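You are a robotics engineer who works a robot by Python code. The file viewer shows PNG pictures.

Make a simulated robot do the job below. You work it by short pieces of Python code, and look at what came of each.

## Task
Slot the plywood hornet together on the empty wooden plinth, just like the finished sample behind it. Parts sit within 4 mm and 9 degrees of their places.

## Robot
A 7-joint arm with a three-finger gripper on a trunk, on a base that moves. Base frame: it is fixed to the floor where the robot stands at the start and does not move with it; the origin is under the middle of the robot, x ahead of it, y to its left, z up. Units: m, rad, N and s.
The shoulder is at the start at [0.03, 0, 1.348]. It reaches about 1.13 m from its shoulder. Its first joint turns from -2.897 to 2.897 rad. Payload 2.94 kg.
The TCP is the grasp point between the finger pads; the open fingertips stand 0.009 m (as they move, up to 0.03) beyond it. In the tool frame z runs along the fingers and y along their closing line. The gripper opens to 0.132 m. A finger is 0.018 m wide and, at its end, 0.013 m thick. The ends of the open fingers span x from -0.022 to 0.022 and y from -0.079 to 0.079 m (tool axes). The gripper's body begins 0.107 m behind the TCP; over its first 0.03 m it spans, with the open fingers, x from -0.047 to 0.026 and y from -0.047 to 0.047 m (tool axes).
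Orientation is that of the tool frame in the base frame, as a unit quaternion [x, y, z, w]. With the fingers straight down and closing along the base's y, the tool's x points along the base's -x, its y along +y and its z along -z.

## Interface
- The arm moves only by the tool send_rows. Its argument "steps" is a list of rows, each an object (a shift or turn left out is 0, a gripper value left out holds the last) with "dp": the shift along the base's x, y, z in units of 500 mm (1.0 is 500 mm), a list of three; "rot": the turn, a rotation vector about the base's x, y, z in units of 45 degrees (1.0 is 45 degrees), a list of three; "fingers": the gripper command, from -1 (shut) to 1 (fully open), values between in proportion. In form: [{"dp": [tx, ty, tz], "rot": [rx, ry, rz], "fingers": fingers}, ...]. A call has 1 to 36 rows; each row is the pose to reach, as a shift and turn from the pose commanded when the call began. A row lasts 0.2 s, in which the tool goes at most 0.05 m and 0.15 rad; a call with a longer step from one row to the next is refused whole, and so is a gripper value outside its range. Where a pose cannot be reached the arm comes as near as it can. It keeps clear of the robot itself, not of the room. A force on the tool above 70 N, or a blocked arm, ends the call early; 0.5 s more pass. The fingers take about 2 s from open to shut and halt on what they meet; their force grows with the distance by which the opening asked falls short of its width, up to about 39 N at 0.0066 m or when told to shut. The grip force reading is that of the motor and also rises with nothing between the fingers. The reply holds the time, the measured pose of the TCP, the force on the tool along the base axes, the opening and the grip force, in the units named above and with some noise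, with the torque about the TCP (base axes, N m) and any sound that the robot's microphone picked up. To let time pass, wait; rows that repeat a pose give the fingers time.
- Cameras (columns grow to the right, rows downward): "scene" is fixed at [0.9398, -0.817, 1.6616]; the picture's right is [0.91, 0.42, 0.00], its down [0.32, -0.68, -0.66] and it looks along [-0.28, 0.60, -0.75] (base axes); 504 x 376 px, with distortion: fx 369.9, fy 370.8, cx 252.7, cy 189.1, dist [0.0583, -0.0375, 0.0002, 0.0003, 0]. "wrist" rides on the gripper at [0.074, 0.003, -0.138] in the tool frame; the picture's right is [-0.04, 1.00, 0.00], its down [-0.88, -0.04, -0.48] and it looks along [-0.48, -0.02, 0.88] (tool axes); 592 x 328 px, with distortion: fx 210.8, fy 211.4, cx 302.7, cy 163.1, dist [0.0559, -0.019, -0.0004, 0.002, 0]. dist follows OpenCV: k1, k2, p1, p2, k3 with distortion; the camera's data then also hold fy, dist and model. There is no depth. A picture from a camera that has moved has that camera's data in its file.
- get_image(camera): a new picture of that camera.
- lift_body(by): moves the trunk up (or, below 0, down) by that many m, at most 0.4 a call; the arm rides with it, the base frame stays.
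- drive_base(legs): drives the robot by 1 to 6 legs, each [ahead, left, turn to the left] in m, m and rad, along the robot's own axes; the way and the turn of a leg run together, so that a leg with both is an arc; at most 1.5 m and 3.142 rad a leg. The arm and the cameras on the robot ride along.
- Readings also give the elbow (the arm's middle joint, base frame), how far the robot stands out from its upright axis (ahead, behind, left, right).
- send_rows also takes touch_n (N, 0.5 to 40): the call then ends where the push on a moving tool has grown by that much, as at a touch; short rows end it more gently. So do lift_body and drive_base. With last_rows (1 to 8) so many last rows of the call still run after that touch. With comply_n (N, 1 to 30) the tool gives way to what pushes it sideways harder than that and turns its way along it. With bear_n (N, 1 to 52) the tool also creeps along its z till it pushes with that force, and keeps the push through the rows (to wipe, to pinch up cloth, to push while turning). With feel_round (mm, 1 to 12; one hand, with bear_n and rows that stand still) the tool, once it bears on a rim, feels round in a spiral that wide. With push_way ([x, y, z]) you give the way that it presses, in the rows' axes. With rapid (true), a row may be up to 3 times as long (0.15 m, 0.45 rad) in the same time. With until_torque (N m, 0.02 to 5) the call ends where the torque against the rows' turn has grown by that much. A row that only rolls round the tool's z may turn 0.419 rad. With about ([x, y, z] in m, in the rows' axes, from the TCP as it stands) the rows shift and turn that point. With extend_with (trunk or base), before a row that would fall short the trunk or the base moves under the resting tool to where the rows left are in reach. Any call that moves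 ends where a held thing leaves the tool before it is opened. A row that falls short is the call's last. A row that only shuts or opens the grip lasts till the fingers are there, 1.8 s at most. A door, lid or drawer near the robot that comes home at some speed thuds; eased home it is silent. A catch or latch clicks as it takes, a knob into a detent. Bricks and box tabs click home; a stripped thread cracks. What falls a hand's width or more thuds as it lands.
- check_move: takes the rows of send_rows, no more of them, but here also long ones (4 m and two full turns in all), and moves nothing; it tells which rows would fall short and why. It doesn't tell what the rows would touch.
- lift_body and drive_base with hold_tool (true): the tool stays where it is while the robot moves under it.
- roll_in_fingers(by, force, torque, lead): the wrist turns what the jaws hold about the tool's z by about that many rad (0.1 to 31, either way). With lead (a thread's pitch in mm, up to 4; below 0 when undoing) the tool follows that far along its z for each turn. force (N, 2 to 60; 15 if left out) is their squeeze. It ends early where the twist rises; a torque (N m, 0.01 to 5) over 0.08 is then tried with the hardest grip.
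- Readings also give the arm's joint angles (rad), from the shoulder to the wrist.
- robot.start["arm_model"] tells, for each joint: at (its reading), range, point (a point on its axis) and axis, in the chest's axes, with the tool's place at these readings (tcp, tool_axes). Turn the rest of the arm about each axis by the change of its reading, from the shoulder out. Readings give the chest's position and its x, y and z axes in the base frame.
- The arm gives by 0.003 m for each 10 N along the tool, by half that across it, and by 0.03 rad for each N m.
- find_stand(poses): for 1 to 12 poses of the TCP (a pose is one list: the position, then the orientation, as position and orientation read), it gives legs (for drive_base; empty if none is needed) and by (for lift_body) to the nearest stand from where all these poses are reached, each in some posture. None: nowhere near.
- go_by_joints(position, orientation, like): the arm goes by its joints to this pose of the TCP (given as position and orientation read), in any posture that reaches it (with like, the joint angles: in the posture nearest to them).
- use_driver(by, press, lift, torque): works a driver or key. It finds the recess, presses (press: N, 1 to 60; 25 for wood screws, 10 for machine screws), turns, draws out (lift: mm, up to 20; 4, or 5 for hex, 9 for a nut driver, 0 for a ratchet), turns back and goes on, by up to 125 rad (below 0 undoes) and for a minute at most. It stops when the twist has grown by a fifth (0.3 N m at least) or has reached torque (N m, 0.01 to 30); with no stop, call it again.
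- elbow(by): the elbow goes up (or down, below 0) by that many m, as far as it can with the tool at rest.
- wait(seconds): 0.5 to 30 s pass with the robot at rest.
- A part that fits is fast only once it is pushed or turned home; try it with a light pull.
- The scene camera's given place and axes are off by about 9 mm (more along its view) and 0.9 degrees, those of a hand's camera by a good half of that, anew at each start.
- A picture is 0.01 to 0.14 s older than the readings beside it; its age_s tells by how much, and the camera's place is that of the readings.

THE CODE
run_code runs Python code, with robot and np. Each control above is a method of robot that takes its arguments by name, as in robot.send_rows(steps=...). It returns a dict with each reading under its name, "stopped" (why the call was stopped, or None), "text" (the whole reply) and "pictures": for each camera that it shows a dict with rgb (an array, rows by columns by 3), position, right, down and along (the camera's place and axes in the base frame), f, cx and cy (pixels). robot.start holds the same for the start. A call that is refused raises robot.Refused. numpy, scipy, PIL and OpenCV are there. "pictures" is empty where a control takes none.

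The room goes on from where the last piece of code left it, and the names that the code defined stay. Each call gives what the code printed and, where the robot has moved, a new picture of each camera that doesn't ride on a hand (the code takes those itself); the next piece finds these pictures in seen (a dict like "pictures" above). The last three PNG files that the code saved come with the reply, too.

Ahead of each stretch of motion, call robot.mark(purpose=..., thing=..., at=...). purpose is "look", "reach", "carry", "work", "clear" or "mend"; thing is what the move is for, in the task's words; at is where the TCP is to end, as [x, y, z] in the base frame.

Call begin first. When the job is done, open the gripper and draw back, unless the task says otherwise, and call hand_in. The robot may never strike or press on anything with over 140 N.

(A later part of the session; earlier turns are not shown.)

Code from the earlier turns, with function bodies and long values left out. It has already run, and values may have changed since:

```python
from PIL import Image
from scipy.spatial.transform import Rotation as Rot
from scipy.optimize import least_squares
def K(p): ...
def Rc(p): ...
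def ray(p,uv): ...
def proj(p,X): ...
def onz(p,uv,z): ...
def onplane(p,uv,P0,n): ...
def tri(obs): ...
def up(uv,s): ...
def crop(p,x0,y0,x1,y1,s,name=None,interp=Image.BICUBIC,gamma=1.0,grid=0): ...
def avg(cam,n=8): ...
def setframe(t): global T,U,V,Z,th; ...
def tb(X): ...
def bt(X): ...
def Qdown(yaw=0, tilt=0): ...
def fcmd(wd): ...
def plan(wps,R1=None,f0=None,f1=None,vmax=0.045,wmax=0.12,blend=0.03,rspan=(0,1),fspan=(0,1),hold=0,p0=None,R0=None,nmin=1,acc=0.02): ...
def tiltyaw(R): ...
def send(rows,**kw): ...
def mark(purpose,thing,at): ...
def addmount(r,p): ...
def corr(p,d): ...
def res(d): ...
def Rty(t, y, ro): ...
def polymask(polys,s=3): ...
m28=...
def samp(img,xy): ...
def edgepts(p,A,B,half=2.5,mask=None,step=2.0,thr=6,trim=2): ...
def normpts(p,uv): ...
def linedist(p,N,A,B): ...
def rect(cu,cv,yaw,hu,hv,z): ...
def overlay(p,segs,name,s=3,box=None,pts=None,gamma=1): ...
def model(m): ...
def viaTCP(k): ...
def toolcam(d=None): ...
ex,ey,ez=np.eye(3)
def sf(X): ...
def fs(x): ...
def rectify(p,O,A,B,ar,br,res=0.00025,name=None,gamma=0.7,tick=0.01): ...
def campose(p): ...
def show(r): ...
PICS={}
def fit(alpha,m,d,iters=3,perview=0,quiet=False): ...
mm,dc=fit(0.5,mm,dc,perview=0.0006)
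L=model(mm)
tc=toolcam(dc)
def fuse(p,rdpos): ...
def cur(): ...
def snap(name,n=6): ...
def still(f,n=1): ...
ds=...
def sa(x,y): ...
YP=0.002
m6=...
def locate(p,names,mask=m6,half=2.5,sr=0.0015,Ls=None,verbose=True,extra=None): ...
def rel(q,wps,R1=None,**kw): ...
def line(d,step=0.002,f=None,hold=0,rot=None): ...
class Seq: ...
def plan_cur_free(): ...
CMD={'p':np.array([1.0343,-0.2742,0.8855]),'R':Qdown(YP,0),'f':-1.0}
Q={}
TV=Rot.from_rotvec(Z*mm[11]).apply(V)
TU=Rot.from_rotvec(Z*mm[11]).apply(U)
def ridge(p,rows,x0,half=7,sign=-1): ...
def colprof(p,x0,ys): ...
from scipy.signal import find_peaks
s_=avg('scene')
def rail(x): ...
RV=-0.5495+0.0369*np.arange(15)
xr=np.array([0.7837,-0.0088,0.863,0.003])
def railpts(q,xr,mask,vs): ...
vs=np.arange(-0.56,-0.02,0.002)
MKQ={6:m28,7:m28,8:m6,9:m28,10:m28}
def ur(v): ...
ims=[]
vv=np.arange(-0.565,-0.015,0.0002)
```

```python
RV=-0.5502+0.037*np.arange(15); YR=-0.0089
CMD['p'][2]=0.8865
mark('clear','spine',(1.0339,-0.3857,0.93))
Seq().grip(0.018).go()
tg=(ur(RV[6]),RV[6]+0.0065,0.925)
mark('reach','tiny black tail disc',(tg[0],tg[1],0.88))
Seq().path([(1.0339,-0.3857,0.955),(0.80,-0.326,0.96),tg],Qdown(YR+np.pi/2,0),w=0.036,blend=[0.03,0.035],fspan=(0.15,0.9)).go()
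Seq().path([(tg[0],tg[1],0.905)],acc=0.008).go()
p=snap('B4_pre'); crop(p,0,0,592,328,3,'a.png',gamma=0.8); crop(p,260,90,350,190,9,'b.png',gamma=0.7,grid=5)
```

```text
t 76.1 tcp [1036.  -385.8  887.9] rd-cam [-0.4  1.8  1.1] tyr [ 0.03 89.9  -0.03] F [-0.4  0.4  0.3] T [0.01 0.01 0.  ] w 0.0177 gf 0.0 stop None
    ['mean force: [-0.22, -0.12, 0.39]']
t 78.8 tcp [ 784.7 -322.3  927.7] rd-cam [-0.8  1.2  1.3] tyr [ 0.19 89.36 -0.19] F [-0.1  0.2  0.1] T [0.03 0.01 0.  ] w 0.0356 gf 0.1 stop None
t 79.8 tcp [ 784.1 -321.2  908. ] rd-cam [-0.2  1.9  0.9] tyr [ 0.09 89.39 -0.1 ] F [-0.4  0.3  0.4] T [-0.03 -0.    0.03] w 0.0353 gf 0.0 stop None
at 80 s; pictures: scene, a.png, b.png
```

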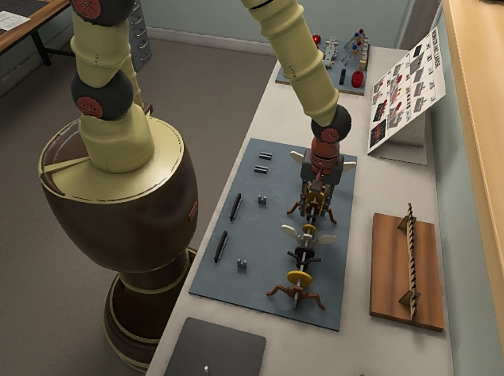

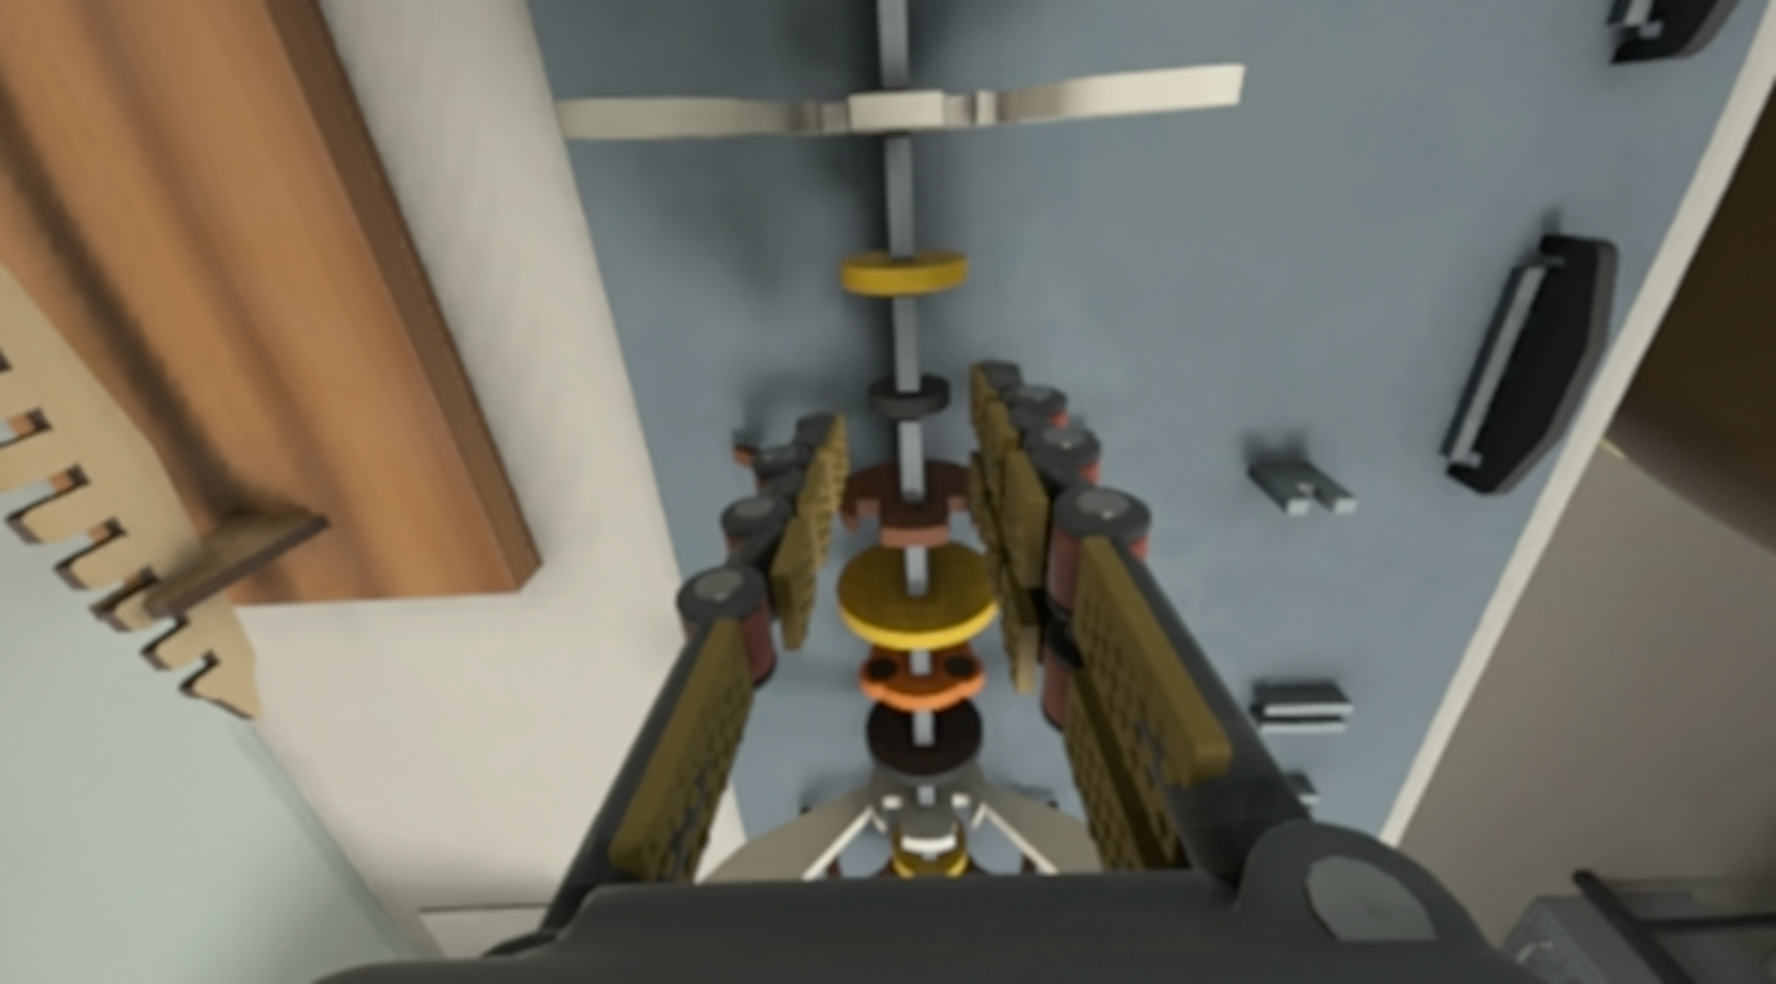

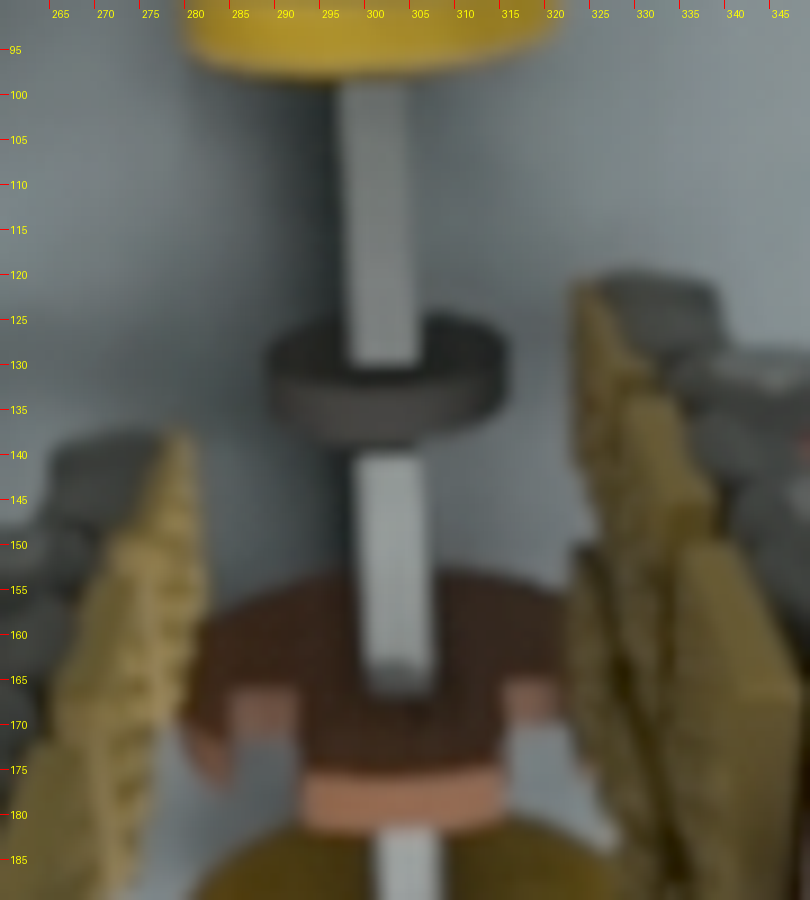

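```python
p=PICS['B4_pre']; 
L['Tb2']=L['T2']
q=locate(p,['T0','T2','P0'],mask=m28)
zt=tb(q['tp'])[2]
print(onplane(tc,[(288.7,132.7),(316.2,131.3)],[0,0,zt-0.8565],ez))
print(onplane(tc,[(302.1,130.2),(302.6,139.9),(303.8,163)],[0,0,zt-0.8657],ez))
print(onplane(tc,[up((897,92),3),up((898,130),3)],[0,0,zt-0.882],ez))
print('spine',[tb(onplane(q,up(uv,3),bt((1.0315,0,0)),U)[0]) for uv in [(258,715),(110,548),(70,492),(213,677),(175,640)]])
```

```text
loc shift [-2.35  0.17 -1.18] rot [ 0.01 -0.11 -0.01] tcp [ 781.7 -321.   906.8] [('T0', 146, -0.04), ('T2', 97, -0.31), ('P0', 102, -0.13)]
[[ 0.0045 -0.0126  0.0503]
 [ 0.0048  0.0134  0.0503]]
[[ 0.0096  0.0003  0.0411]
 [ 0.0004  0.0004  0.0411]
 [-0.0235  0.0006  0.0411]]
[[0.0827 0.001  0.0248]
 [0.0758 0.0009 0.0248]]
spine [array([ 1.0315, -0.2165,  0.869 ]), array([ 1.0315, -0.2947,  0.8749]), array([ 1.0315, -0.3143,  0.8748]), array([ 1.0315, -0.2397,  0.8732]), array([ 1.0315, -0.2585,  0.8756])]
at 80 s; pictures: none, as the robot has not moved
```

```python
tg=CMD['p']+[-0.0004,0.0015,-0.028]
mark('reach','tiny black tail disc',tg)
Seq().path([tg],w=0.033,acc=0.008).grip(0.020).go()
p=snap('B4_grip'); crop(p,260,100,350,200,9,'b.png',gamma=0.7,grid=5)
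```

```text
t 82.3 tcp [ 783.1 -322.1  878.7] rd-cam [-0.5  1.7  0.3] tyr [ 0.21 89.38 -0.21] F [-2.8  0.8  0. ] T [ 0.02  0.11 -0.02] w 0.0258 gf 22.2 stop None
at 82 s; pictures: scene, b.png
```

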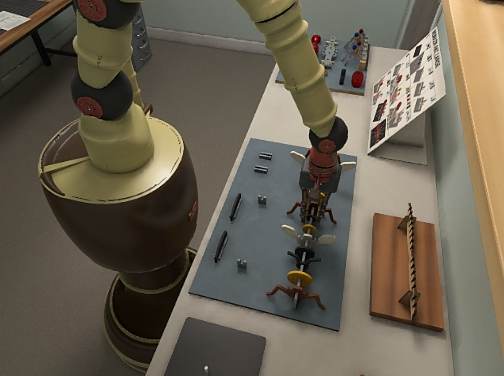

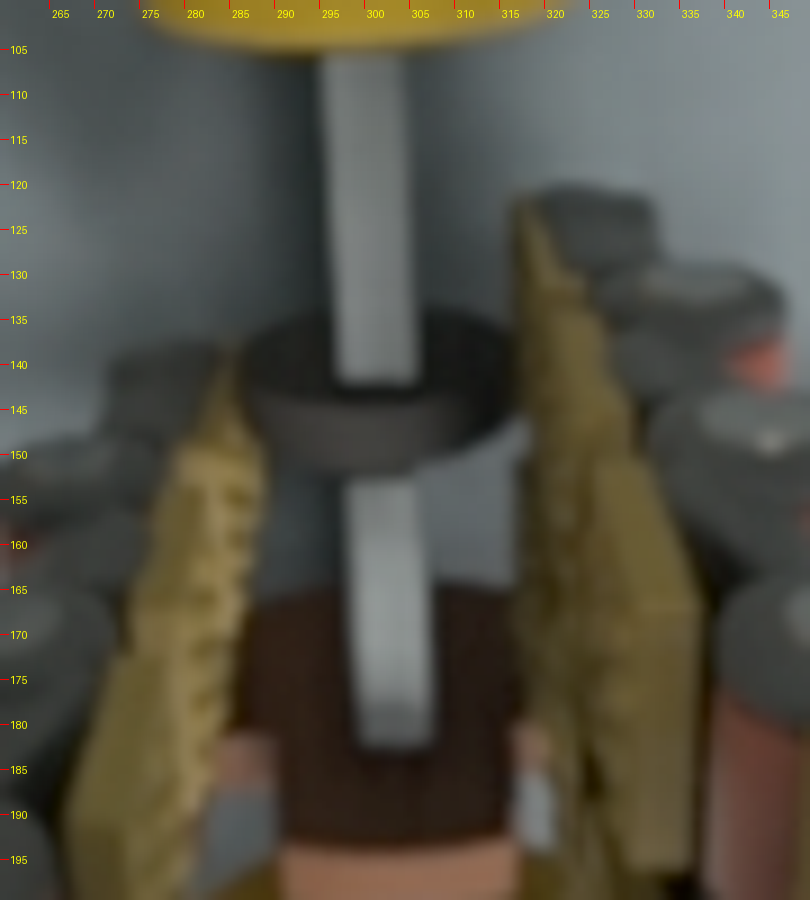

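```python
V0=-0.3844; U0=1.0345
A_={'ant':-0.1417,'head':-0.1237,'L1':-0.0967,'FW':-0.0787,'L2':-0.0607,'HW':-0.0427,'L3':-0.0247,'Y1':0.0113,'B1':0.0293,'Y2':0.0473,'B2':0.0653,'Y3':0.0833,'B3':0.1013,'Y4':0.1193,'B4':0.1373}
tg=np.array((1.0342,V0+A_['B4']+0.006,0.932))
mark('carry','tiny black disc to the last slot of the spine',tg-[0,0,0.012])
p0=CMD['p']
Seq().path([p0+[-0.0005,0,0.05],(0.86,-0.30,0.955),(1.01,-0.248,0.955),tg],Qdown(YP+np.pi/2,0),blend=[0.02,0.05,0.03],acc=0.012,rspan=(0.2,0.9)).go()
Seq().path([tg-[0,0,0.013]],acc=0.008,hold=1).go()
p=snap('B4_over'); q=locate(p,['P0','P1','P2'],mask=m28); overlay(q,[L[n] for n in ('P0','P1','P2','P3')],'a.png'); crop(p,270,60,340,190,8,'b.png',gamma=0.7,grid=5)
```

```text
t 85.1 tcp [1035.4 -240.1  933.2] rd-cam [-1.6  2.7  0.6] tyr [ 0.48 89.91 -0.48] F [ 0.5  0.2 -0.4] T [ 0.04 -0.02  0.  ] w 0.0258 gf 22.9 stop None
t 86.5 tcp [1035.6 -241.7  920.7] rd-cam [-1.   2.2  0.8] tyr [ 0.42 89.87 -0.42] F [ 1.  -0.1  0.8] T [-0.01  0.01  0.02] w 0.0258 gf 23.4 stop None
loc shift [-2.15  0.11 -1.19] rot [0.   0.01 0.04] tcp [1033.4 -241.5  919.5] [('P0', 59, -0.02), ('P1', 46, 0.01), ('P2', 7, -0.0)]
at 87 s; pictures: scene, a.png, b.png
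```

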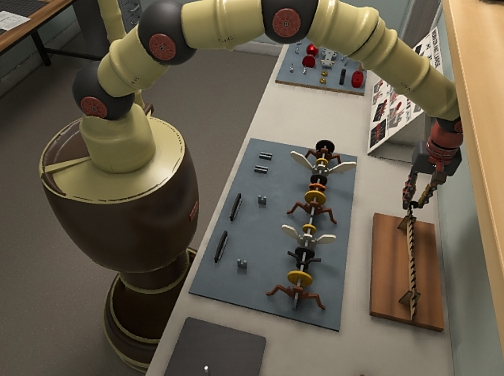

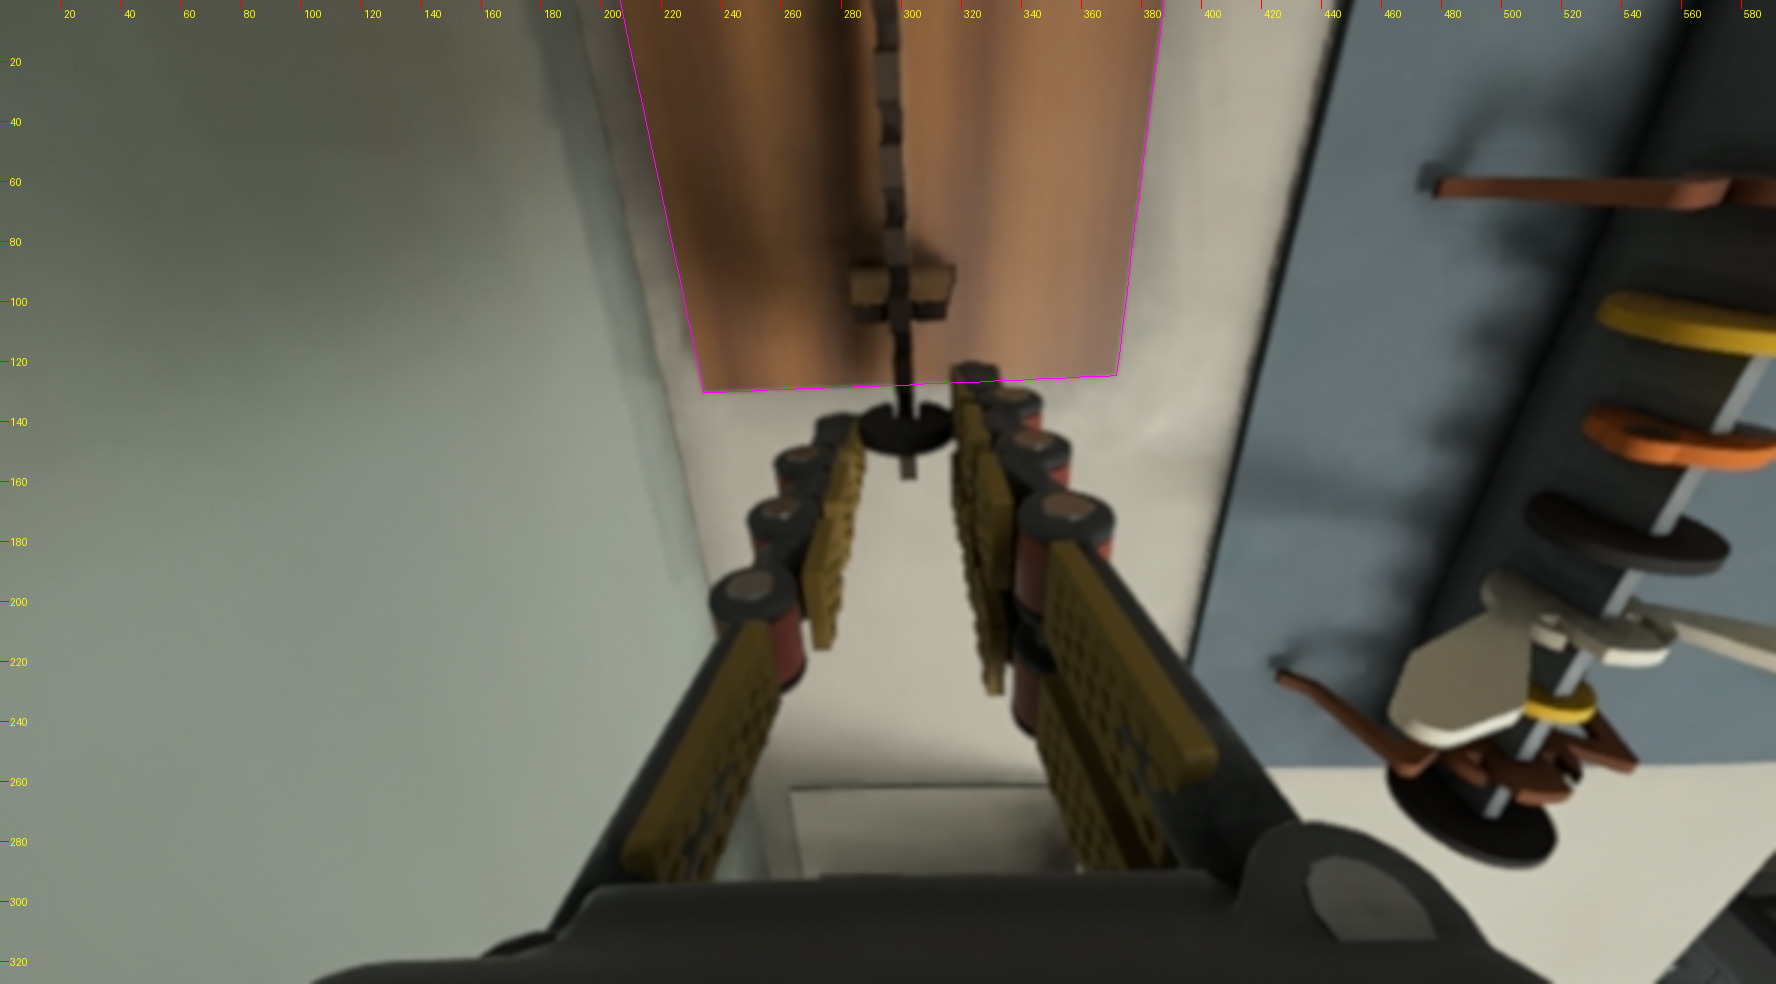

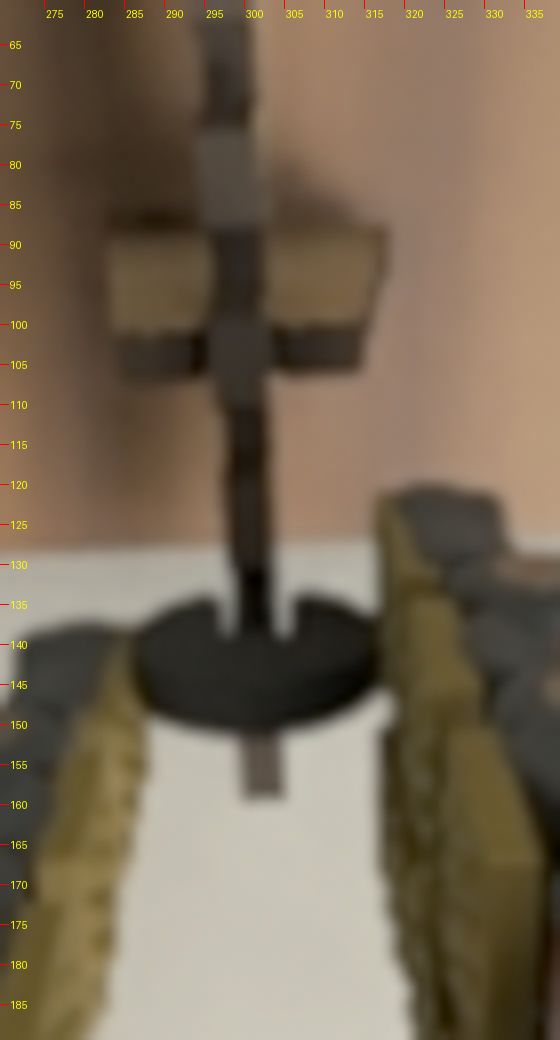

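```python
p=PICS['B4_over']; q=locate(p,['P0','P1','P2'],mask=m28)
ys=np.arange(3,130,0.1); pr=colprof(p,lambda y:294.6+y*0.047,ys); g=pr[10:]-pr[:-10]; yy=ys[5:-5]
pk=find_peaks(np.abs(g),height=6,distance=20)[0]; print([(round(float(yy[i]),1),int(g[i])) for i in pk])
for y0,y1,a,z in [(17,33,56.3,0.888),(47,62,74.3,0.8875),(75.5,87.7,92.3,0.8855),(99.5,110,110.3,0.8835)]:
    X=tb(onz(q,[(294.6+y*0.047,y) for y in (y0,y1)],z)); print(a,X.mean(0),X[:,1].mean()-a/1000)
print('post',tb(onz(q,[(289,100.8),(289,106.8),(309,100),(309,106)],0.878)))
zc=0.8775-0.8565
d=onplane(tc,[(301.5,142.4),(286.3,143),(316.8,142)],[0,0,zc],ez); print(d,tb(q['tp']+q['tR'].apply(d[0])))
```

```text
loc shift [-2.15  0.11 -1.19] rot [0.   0.01 0.04] tcp [1033.4 -241.5  919.5] [('P0', 59, -0.02), ('P1', 46, 0.01), ('P2', 7, -0.0)]
[(6.7, 8), (14.7, -18), (16.9, 43), (32.7, -24), (41.2, -18), (48.0, 41), (61.6, -28), (67.4, -13), (72.4, -6), (75.7, 32), (87.8, -32), (99.4, 12), (110.2, -21), (115.5, -10), (119.6, 11)]
56.3 [ 1.0344 -0.3278  0.888 ] -0.38405110285817745
74.3 [ 1.0344 -0.3106  0.8875] -0.3848809493766298
92.3 [ 1.0344 -0.2925  0.8855] -0.3847737174944252
110.3 [ 1.0345 -0.2747  0.8835] -0.38500807433607126
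post [[ 1.0433 -0.2771  0.878 ]
 [ 1.0436 -0.2722  0.878 ]
 [ 1.0266 -0.2771  0.878 ]
 [ 1.0267 -0.2722  0.878 ]]
[[ 0.0064 -0.0003  0.021 ]
 [ 0.0063 -0.0128  0.021 ]
 [ 0.0062  0.0121  0.021 ]] [ 1.0339 -0.248   0.8985]
at 87 s; pictures: none, as the robot has not moved
```

```python
V0=-0.3848
p0=CMD['p']+[0.0005,0.0005,0]
mark('work','tiny black disc into its slot',p0-[0,0,0.03])
Seq().lin(p0-[0,0,0.003],0.003).lin(p0-[0,0,0.034],0.003).go(touch_n=4)
p=snap('B4_in'); q=locate(p,['P0','P1','P2'],mask=m28); crop(p,270,80,340,200,8,'b.png',gamma=0.7,grid=5); print(tb(q['tp']+q['tR'].apply(d[0])))
```

```text
t 89.5 tcp [1035.8 -240.5  887.7] rd-cam [-0.8  1.5  0.6] tyr [ 0.33 89.92 -0.33] F [0.6 1.  3. ] T [-0.06  0.02  0.01] w 0.0258 gf 22.5 stop None
loc shift [-2.04 -0.19 -0.86] rot [ 0.01 -0.    0.02] tcp [1033.7 -240.6  886.8] [('P0', 64, 0.01), ('P1', 28, -0.01), ('P2', 68, -0.02)]
[ 1.0342 -0.2471  0.8658]
at 90 s; pictures: scene, b.png
```

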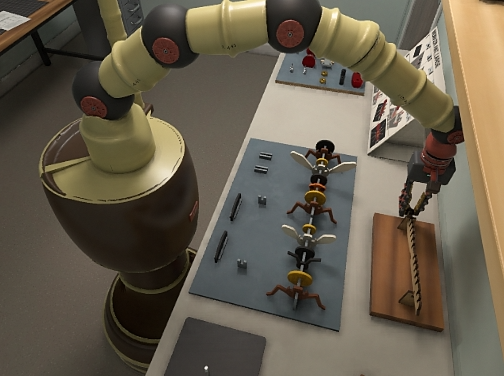

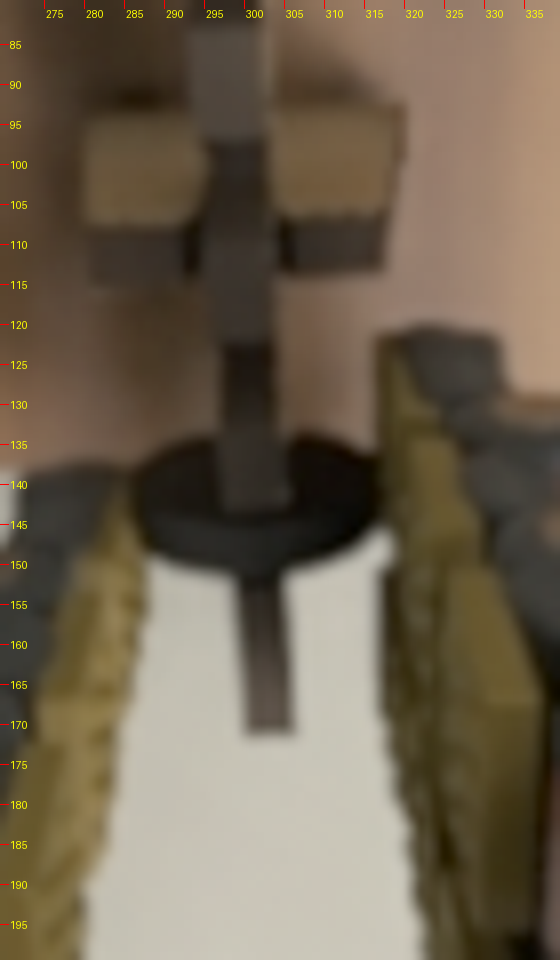

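```python
s1=avg('scene'); SC1=corr(s1,ds)
a=crop(s1,375,190,450,335,7,gamma=0.7,grid=10); b=crop(s_,375,190,450,335,7,gamma=0.7,grid=10)
Image.fromarray(np.hstack([np.array(a),np.array(b)])).save('a.png')
print(tb(onplane(SC1,[(417,315)],bt((1.0345,0,0)),U)))
crop(PICS['B4_in'],240,0,360,180,6,'b.png',gamma=0.7,grid=10)
```

```text
[[ 1.0345 -0.5525  0.8897]]
at 90 s; pictures: a.png, b.png
```

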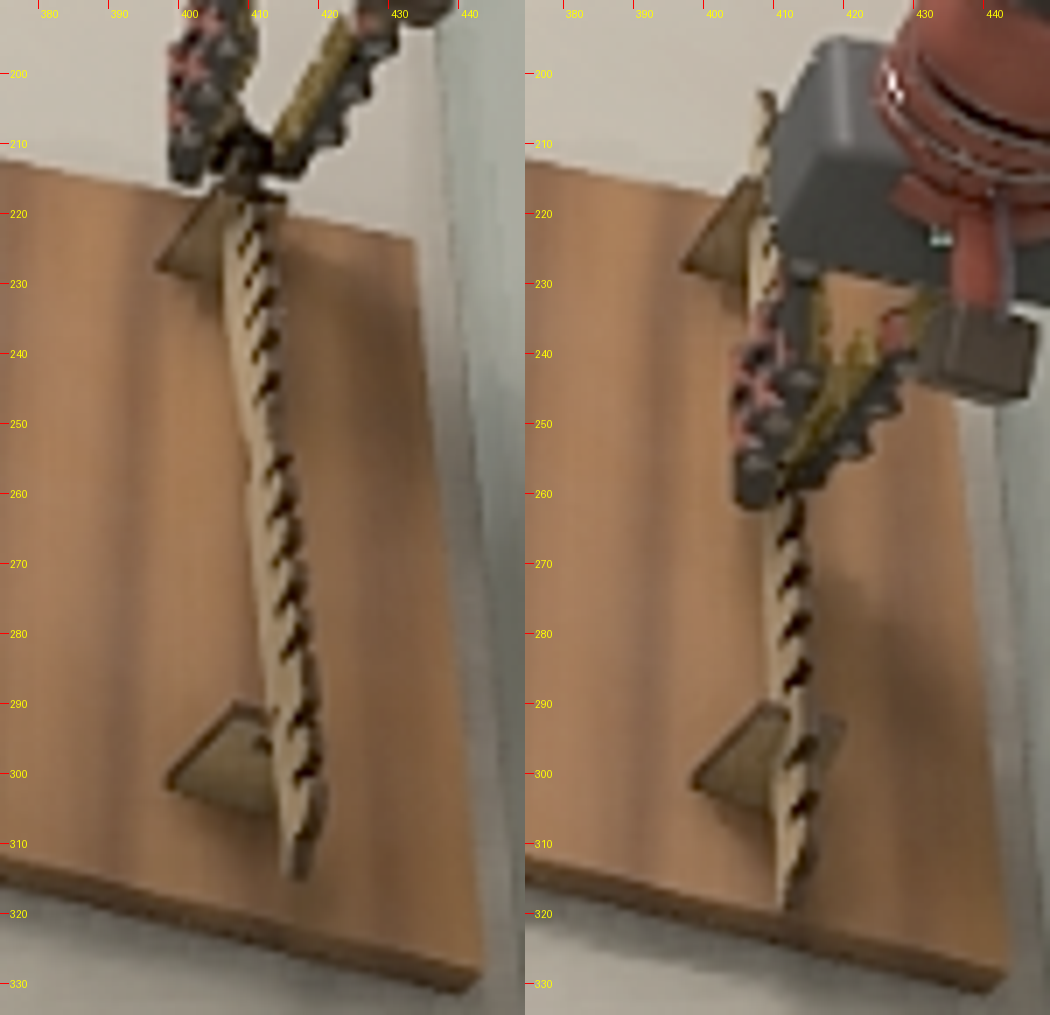

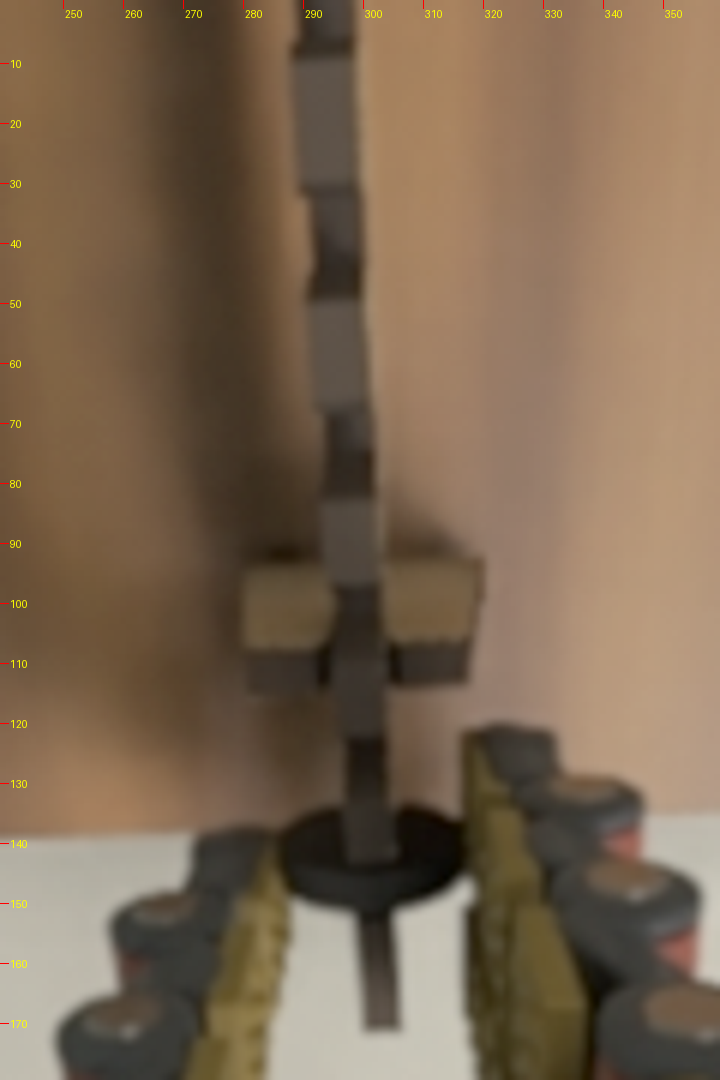

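```python
mark('mend','spine back into the head post',CMD['p']+[0,0,0.0055])
Seq().by((0,0,0.0055),0.0007).hold(2).go()
p=snap('B4_in2'); q=locate(p,['P0','P1','P2'],mask=m28); crop(p,240,0,360,180,6,'b.png',gamma=0.7,grid=10); print(tb(q['tp']+q['tR'].apply(d[0])))
s1=avg('scene'); a=crop(s1,375,190,450,335,7,gamma=0.7,grid=10); b=crop(s_,375,190,450,335,7,gamma=0.7,grid=10)
Image.fromarray(np.hstack([np.array(a),np.array(b)])).save('a.png')
```

```text
t 91.6 tcp [1035.6 -241.2  892. ] rd-cam [-0.6  2.1  1.1] tyr [ 0.4  89.94 -0.4 ] F [0.1 0.3 0. ] T [0.02 0.03 0.  ] w 0.0258 gf 23.2 stop None
    ['mean force: [0.32, 0.01, 0.34]']
loc shift [-2.09  0.6  -0.4 ] rot [ 0.01  0.02 -0.02] tcp [1033.5 -240.6  891.6] [('P0', 62, -0.01), ('P1', 30, -0.01), ('P2', 68, -0.03)]
[ 1.034  -0.2471  0.8706]
at 92 s; pictures: scene, b.png, a.png
```

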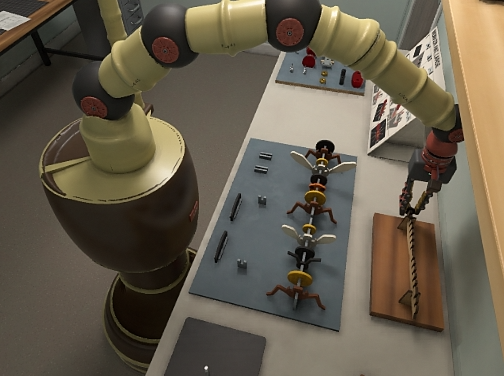

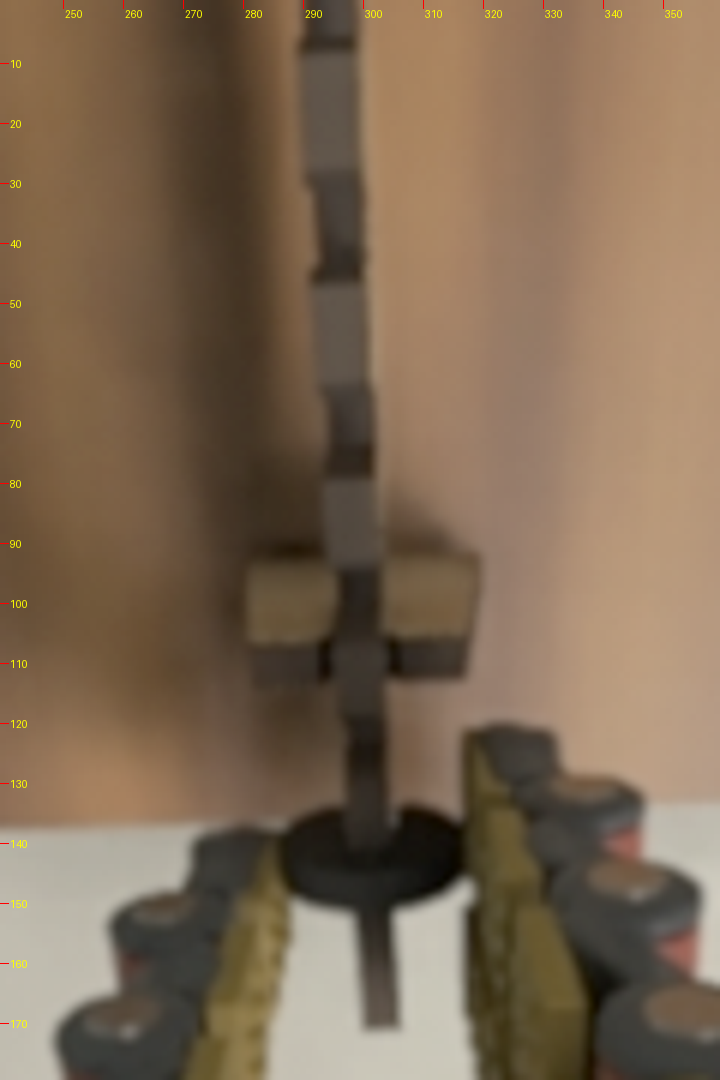

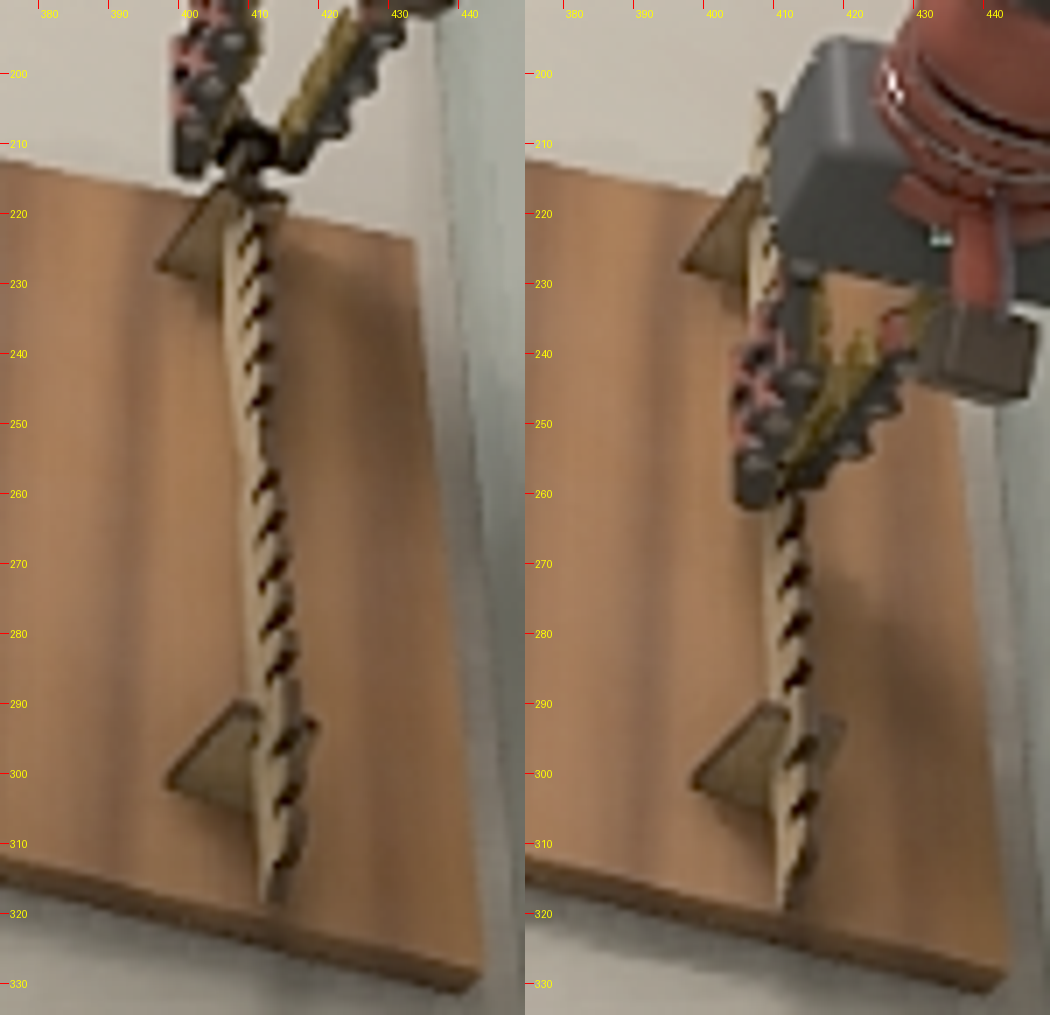

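```python
mark('clear','tiny black tail disc',CMD['p'])
Seq().grip(0.036).go()
p=snap('B4_rel'); q=locate(p,['P0','P1','P2'],mask=m28); crop(p,240,0,360,180,6,'b.png',gamma=0.7,grid=10)
s1=avg('scene',12); a=crop(s1,390,255,435,330,12,gamma=0.7,grid=5); b=crop(s_,390,255,435,330,12,gamma=0.7,grid=5)
Image.fromarray(np.hstack([np.array(a),np.array(b)])).save('a.png')
```

```text
t 92.6 tcp [1035.1 -240.5  892.2] rd-cam [-0.8  3.2  1.3] tyr [ 0.33 89.95 -0.33] F [-0.7  0.6  0.4] T [-0.01  0.03 -0.02] w 0.0365 gf 0.1 stop None
    ['mean force: [0.23, 0.05, -0.03]']
loc shift [-1.88 -0.56 -0.58] rot [-0.    0.01 -0.02] tcp [1033.2 -241.1  891.6] [('P0', 63, -0.0), ('P1', 28, -0.02), ('P2', 68, -0.02)]
at 93 s; pictures: scene, b.png, a.png
```

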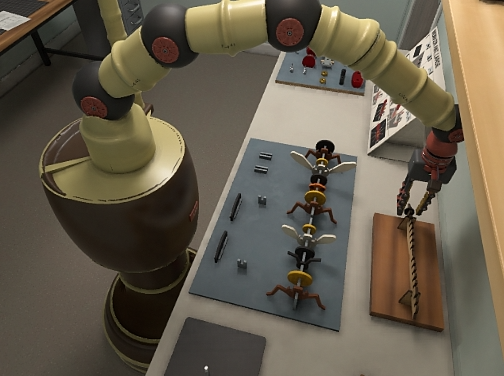

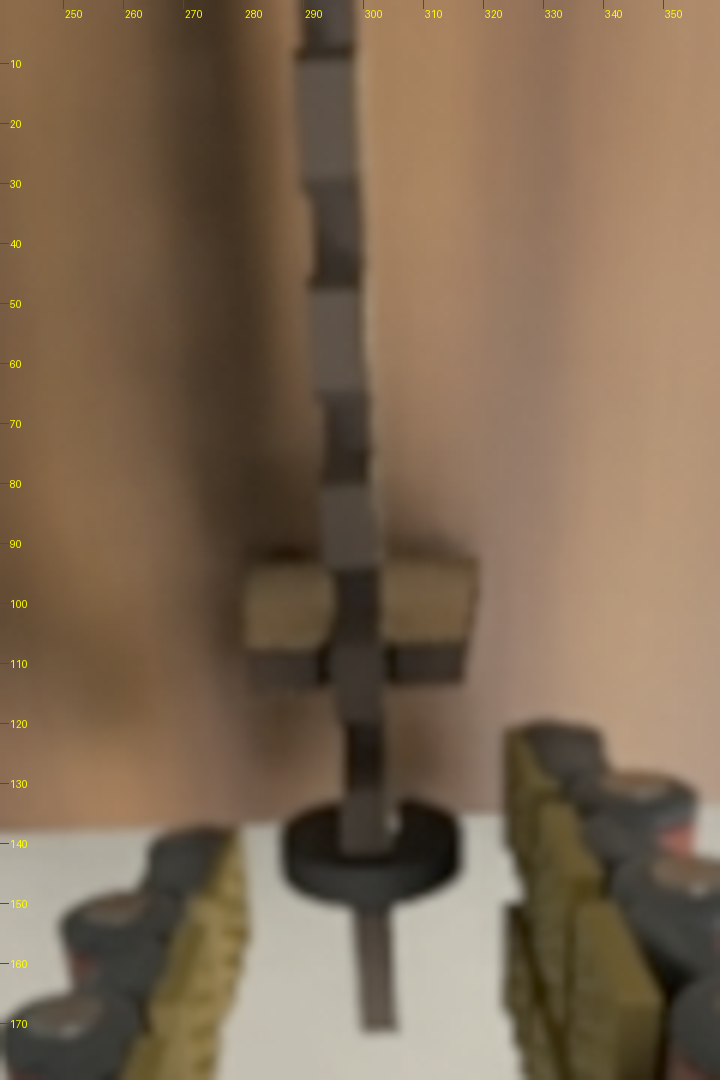

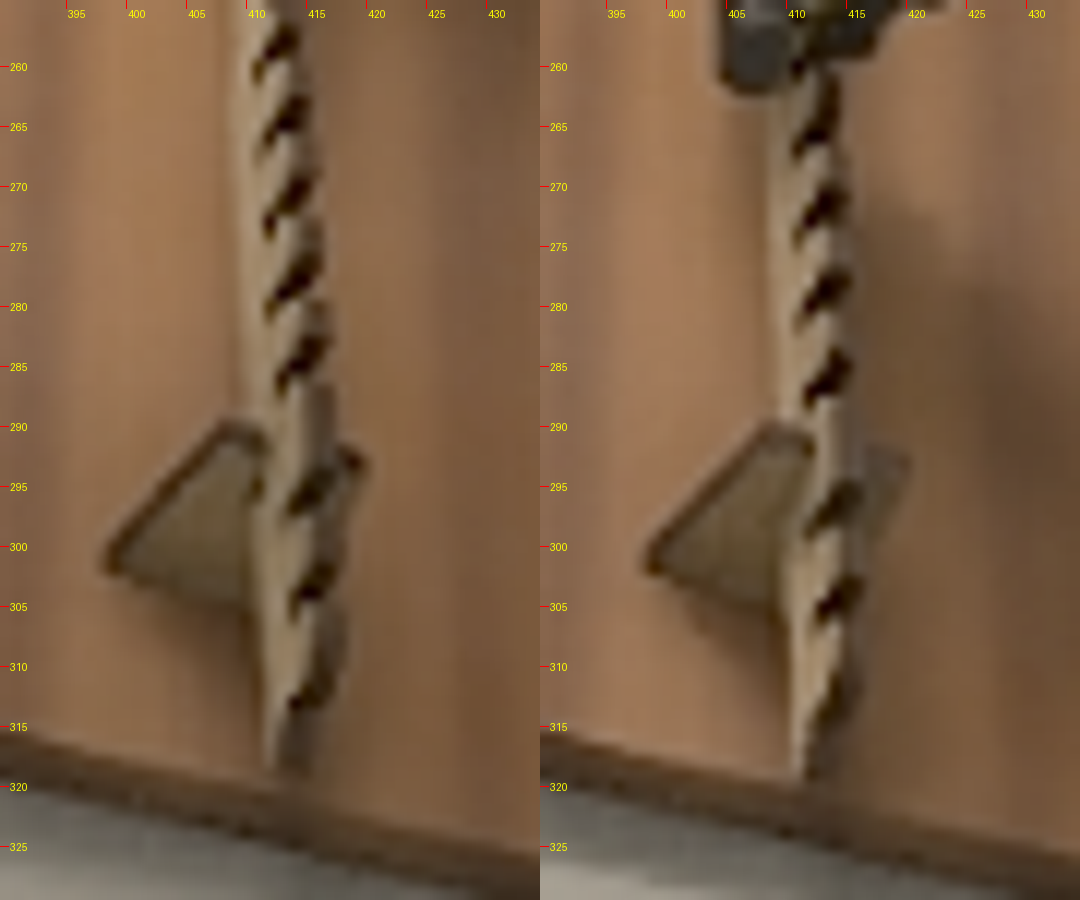

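```python
q=locate(PICS['B4_rel'],['P0','P1','P2'],mask=m28)
for y0,y1,a,z in [(9.3,30,56.3,0.890),(47.5,65.5,74.3,0.8888),(80,94.3,92.3,0.8862)]:
    X=tb(onz(q,[(294.0+y*0.047,y) for y in (y0,y1)],z)); print(a,X.mean(0),X[:,1].mean()-a/1000)
print('post',tb(onz(q,[(286,107.7),(286,114.3),(311,106.8),(311,113.3)],0.878)))
tg=np.array((1.0347,-0.455,0.895))
mark('mend','spine, to re-seat it in the head post',tg)
Seq().path([(1.0347,-0.26,0.905),(1.0347,-0.43,0.905),tg],w=0.02,blend=0.02,fspan=(0.45,1),hold=1).go()
p=snap('sp_fix0'); q=locate(p,['P0','P2','P3'],mask=m28); crop(p,240,0,360,300,4,'b.png',gamma=0.7,grid=10); crop(p,270,30,330,130,10,'a.png',gamma=0.7,grid=5)
```

```text
loc shift [-1.88 -0.56 -0.58] rot [-0.    0.01 -0.02] tcp [1033.2 -241.1  891.6] [('P0', 63, -0.0), ('P1', 28, -0.02), ('P2', 68, -0.02)]
56.3 [ 1.0337 -0.3273  0.89  ] -0.38358485308372725
74.3 [ 1.0337 -0.3097  0.8888] -0.3839753275299506
92.3 [ 1.0338 -0.2923  0.8862] -0.38455113968823174
post [[ 1.0434 -0.2777  0.878 ]
 [ 1.0438 -0.273   0.878 ]
 [ 1.0255 -0.2776  0.878 ]
 [ 1.0256 -0.2729  0.878 ]]
t 95.9 tcp [1036.6 -456.5  895.7] rd-cam [-0.4  1.   0.6] tyr [ 0.18 90.03 -0.18] F [ 1.  -0.1  0.2] T [ 0.02 -0.01  0.03] w 0.0196 gf 0.0 stop None
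loc shift [-2.02  0.07  0.72] rot [-0.01  0.02 -0.04] tcp [1034.6 -456.5  896.4] [('P0', 61, 0.01), ('P3', 81, -0.01)]
at 96 s; pictures: scene, b.png, a.png
```

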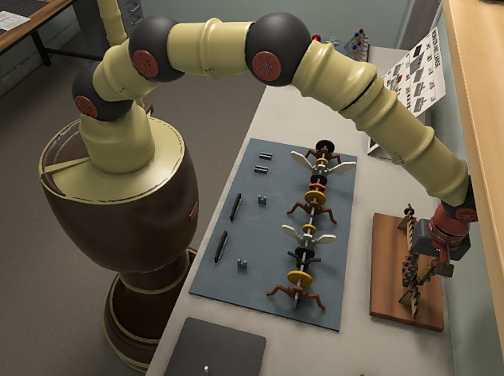

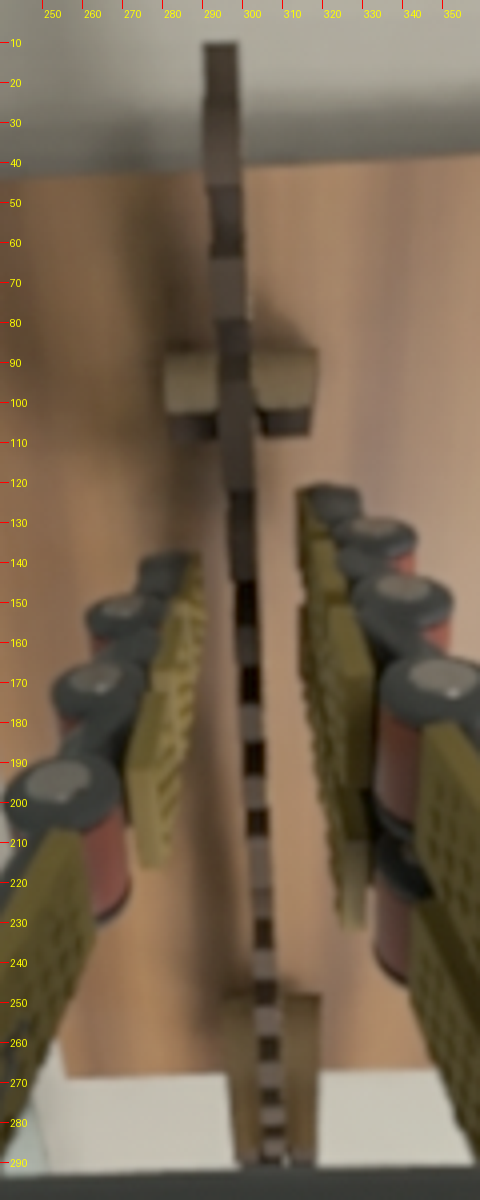

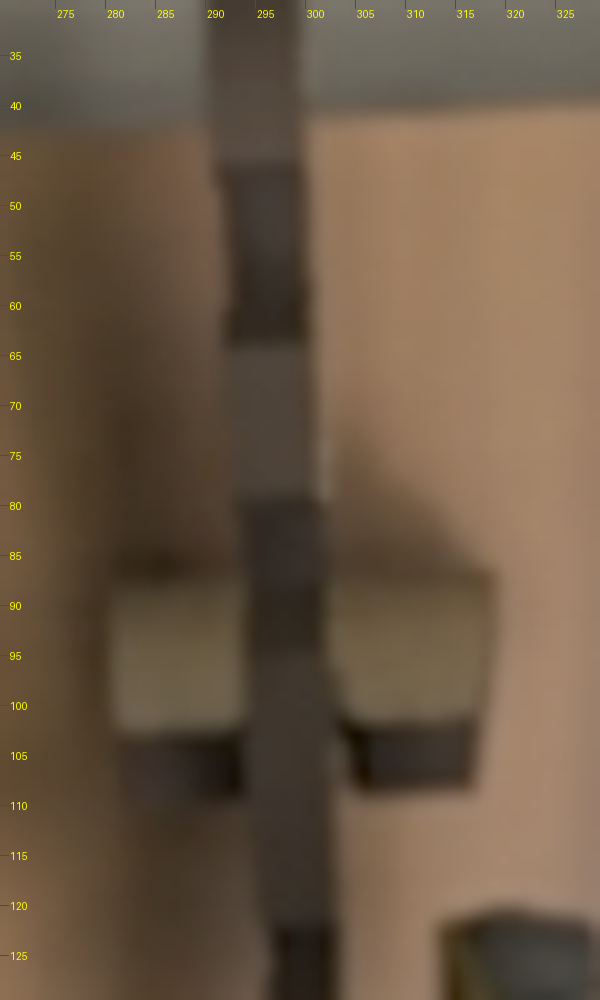

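```python
p=PICS['sp_fix0']; q=locate(p,['P0','P2','P3'],mask=m28)
ys=np.arange(3,290,0.1); pr=colprof(p,lambda y:294.0+y*0.047,ys); g=pr[10:]-pr[:-10]; yy=ys[5:-5]
pk=find_peaks(np.abs(g),height=7,distance=20)[0]; print([(round(float(yy[i]),1),int(g[i])) for i in pk])
print('post top',tb(onz(q,[(286,102.7),(286,109.5),(311,101.6),(311,108.6)],0.878)),'base',tb(onz(q,[(286,87.3),(311,86.6)],mm[5])))
for z in (0.885,0.888,0.891,0.894):
    print(z,[(a,round(float(tb(onz(q,[(294+y*0.047,y) for y in (y0,y1)],z))[:,1].mean()*1000-a),1)) for y0,y1,a in [(63.8,79.2,-132.7),(94.6,121.7,-110.2),(156,166,-69.7),(175.5,185,-51.7),(193.3,201.3,-33.7)]])
```

```text
loc shift [-2.02  0.07  0.72] rot [-0.01  0.02 -0.04] tcp [1034.6 -456.5  896.4] [('P0', 61, 0.01), ('P3', 81, -0.01)]
[(10.1, -149), (12.7, 7), (22.8, -7), (27.6, 7), (45.6, -26), (55.0, -8), (64.2, 28), (78.9, -25), (87.9, -7), (94.7, 13), (122.1, -18), (144.6, -28), (156.1, 23), (165.9, -33), (175.6, 58), (184.9, -52), (193.6, 51), (201.7, -61), (208.7, 57), (211.7, -9), (221.5, -30), (223.9, 8), (226.4, 8), (229.1, -46), (236.9, 59), (244.3, -60), (251.2, 68), (258.5, -67), (260.8, 8), (265.0, 60), (271.5, -62), (276.3, 59), (280.8, -80), (284.4, 59), (288.5, -68)]
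post top [[ 1.0449 -0.4955  0.878 ]
 [ 1.0453 -0.4905  0.878 ]
 [ 1.0266 -0.4955  0.878 ]
 [ 1.0267 -0.4905  0.878 ]] base [[ 1.0486 -0.4978  0.8223]
 [ 1.0247 -0.4974  0.8223]]
0.885 [(-132.7, -383.6), (-110.2, -382.3), (-69.7, -381.0), (-51.7, -380.7), (-33.7, -380.9)]
0.888 [(-132.7, -383.8), (-110.2, -383.1), (-69.7, -382.6), (-51.7, -382.6), (-33.7, -383.2)]
0.891 [(-132.7, -384.1), (-110.2, -383.8), (-69.7, -384.1), (-51.7, -384.6), (-33.7, -385.5)]
0.894 [(-132.7, -384.3), (-110.2, -384.5), (-69.7, -385.7), (-51.7, -386.5), (-33.7, -387.8)]
at 96 s; pictures: none, as the robot has not moved
```

```python
mark('mend','spine, re-seated in the head post',CMD['p']+[0,0.0004,-0.0066])
Seq().grip(0.003).go()
R1=Rot.from_rotvec(U*0.036)*CMD['R']
Seq().by((0,0.0017,0.0003),0.001).by((0,-0.0013,-0.0075),0.0012,R=R1).go(touch_n=4)
p=snap('sp_fix1'); q=locate(p,['P0','P2','P3'],mask=m6); crop(p,270,30,330,130,10,'b.png',gamma=0.7,grid=5)
s1=avg('scene',12); a=crop(s1,390,255,435,330,12,gamma=0.7,grid=5); b=crop(s_,390,255,435,330,12,gamma=0.7,grid=5)
Image.fromarray(np.hstack([np.array(a),np.array(b)])).save('a.png')
```

```text
t 97.0 tcp [1037.  -456.7  895.5] rd-cam [-0.4  1.3  1.3] tyr [ 0.31 89.97 -0.31] F [ 0.7 -0.2  0.2] T [-0.03 -0.    0.02] w 0.0061 gf 28.1 stop None
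    ['mean force: [-0.21, 0.08, -0.16]']
t 99.0 tcp [1036.3 -453.8  895. ] rd-cam [-0.4  1.4  0.3] tyr [ 0.07 89.97 -0.07] F [-0.2 -0.5  0.6] T [-0.04 -0.   -0.01] w 0.0061 gf 38.1 stop stopped in row 7: the force on the tool changed by as much as was asked; the commanded pose now lies on the row's line, as far along as the tool got
    ["stopped in row 7: the force on the tool changed by as much as was asked; the commanded pose now lies on the row's line, as far along as the tool got"]
   STOPPED; commanded height taken from the reading
loc shift [-1.71 -0.25 -0.6 ] rot [-0.01  0.02 -0.01] tcp [1034.6 -454.1  894.4] [('P0', 78, 0.01), ('P2', 83, -0.01), ('P3', 86, 0.0)]
at 99 s; pictures: scene, b.png, a.png
```

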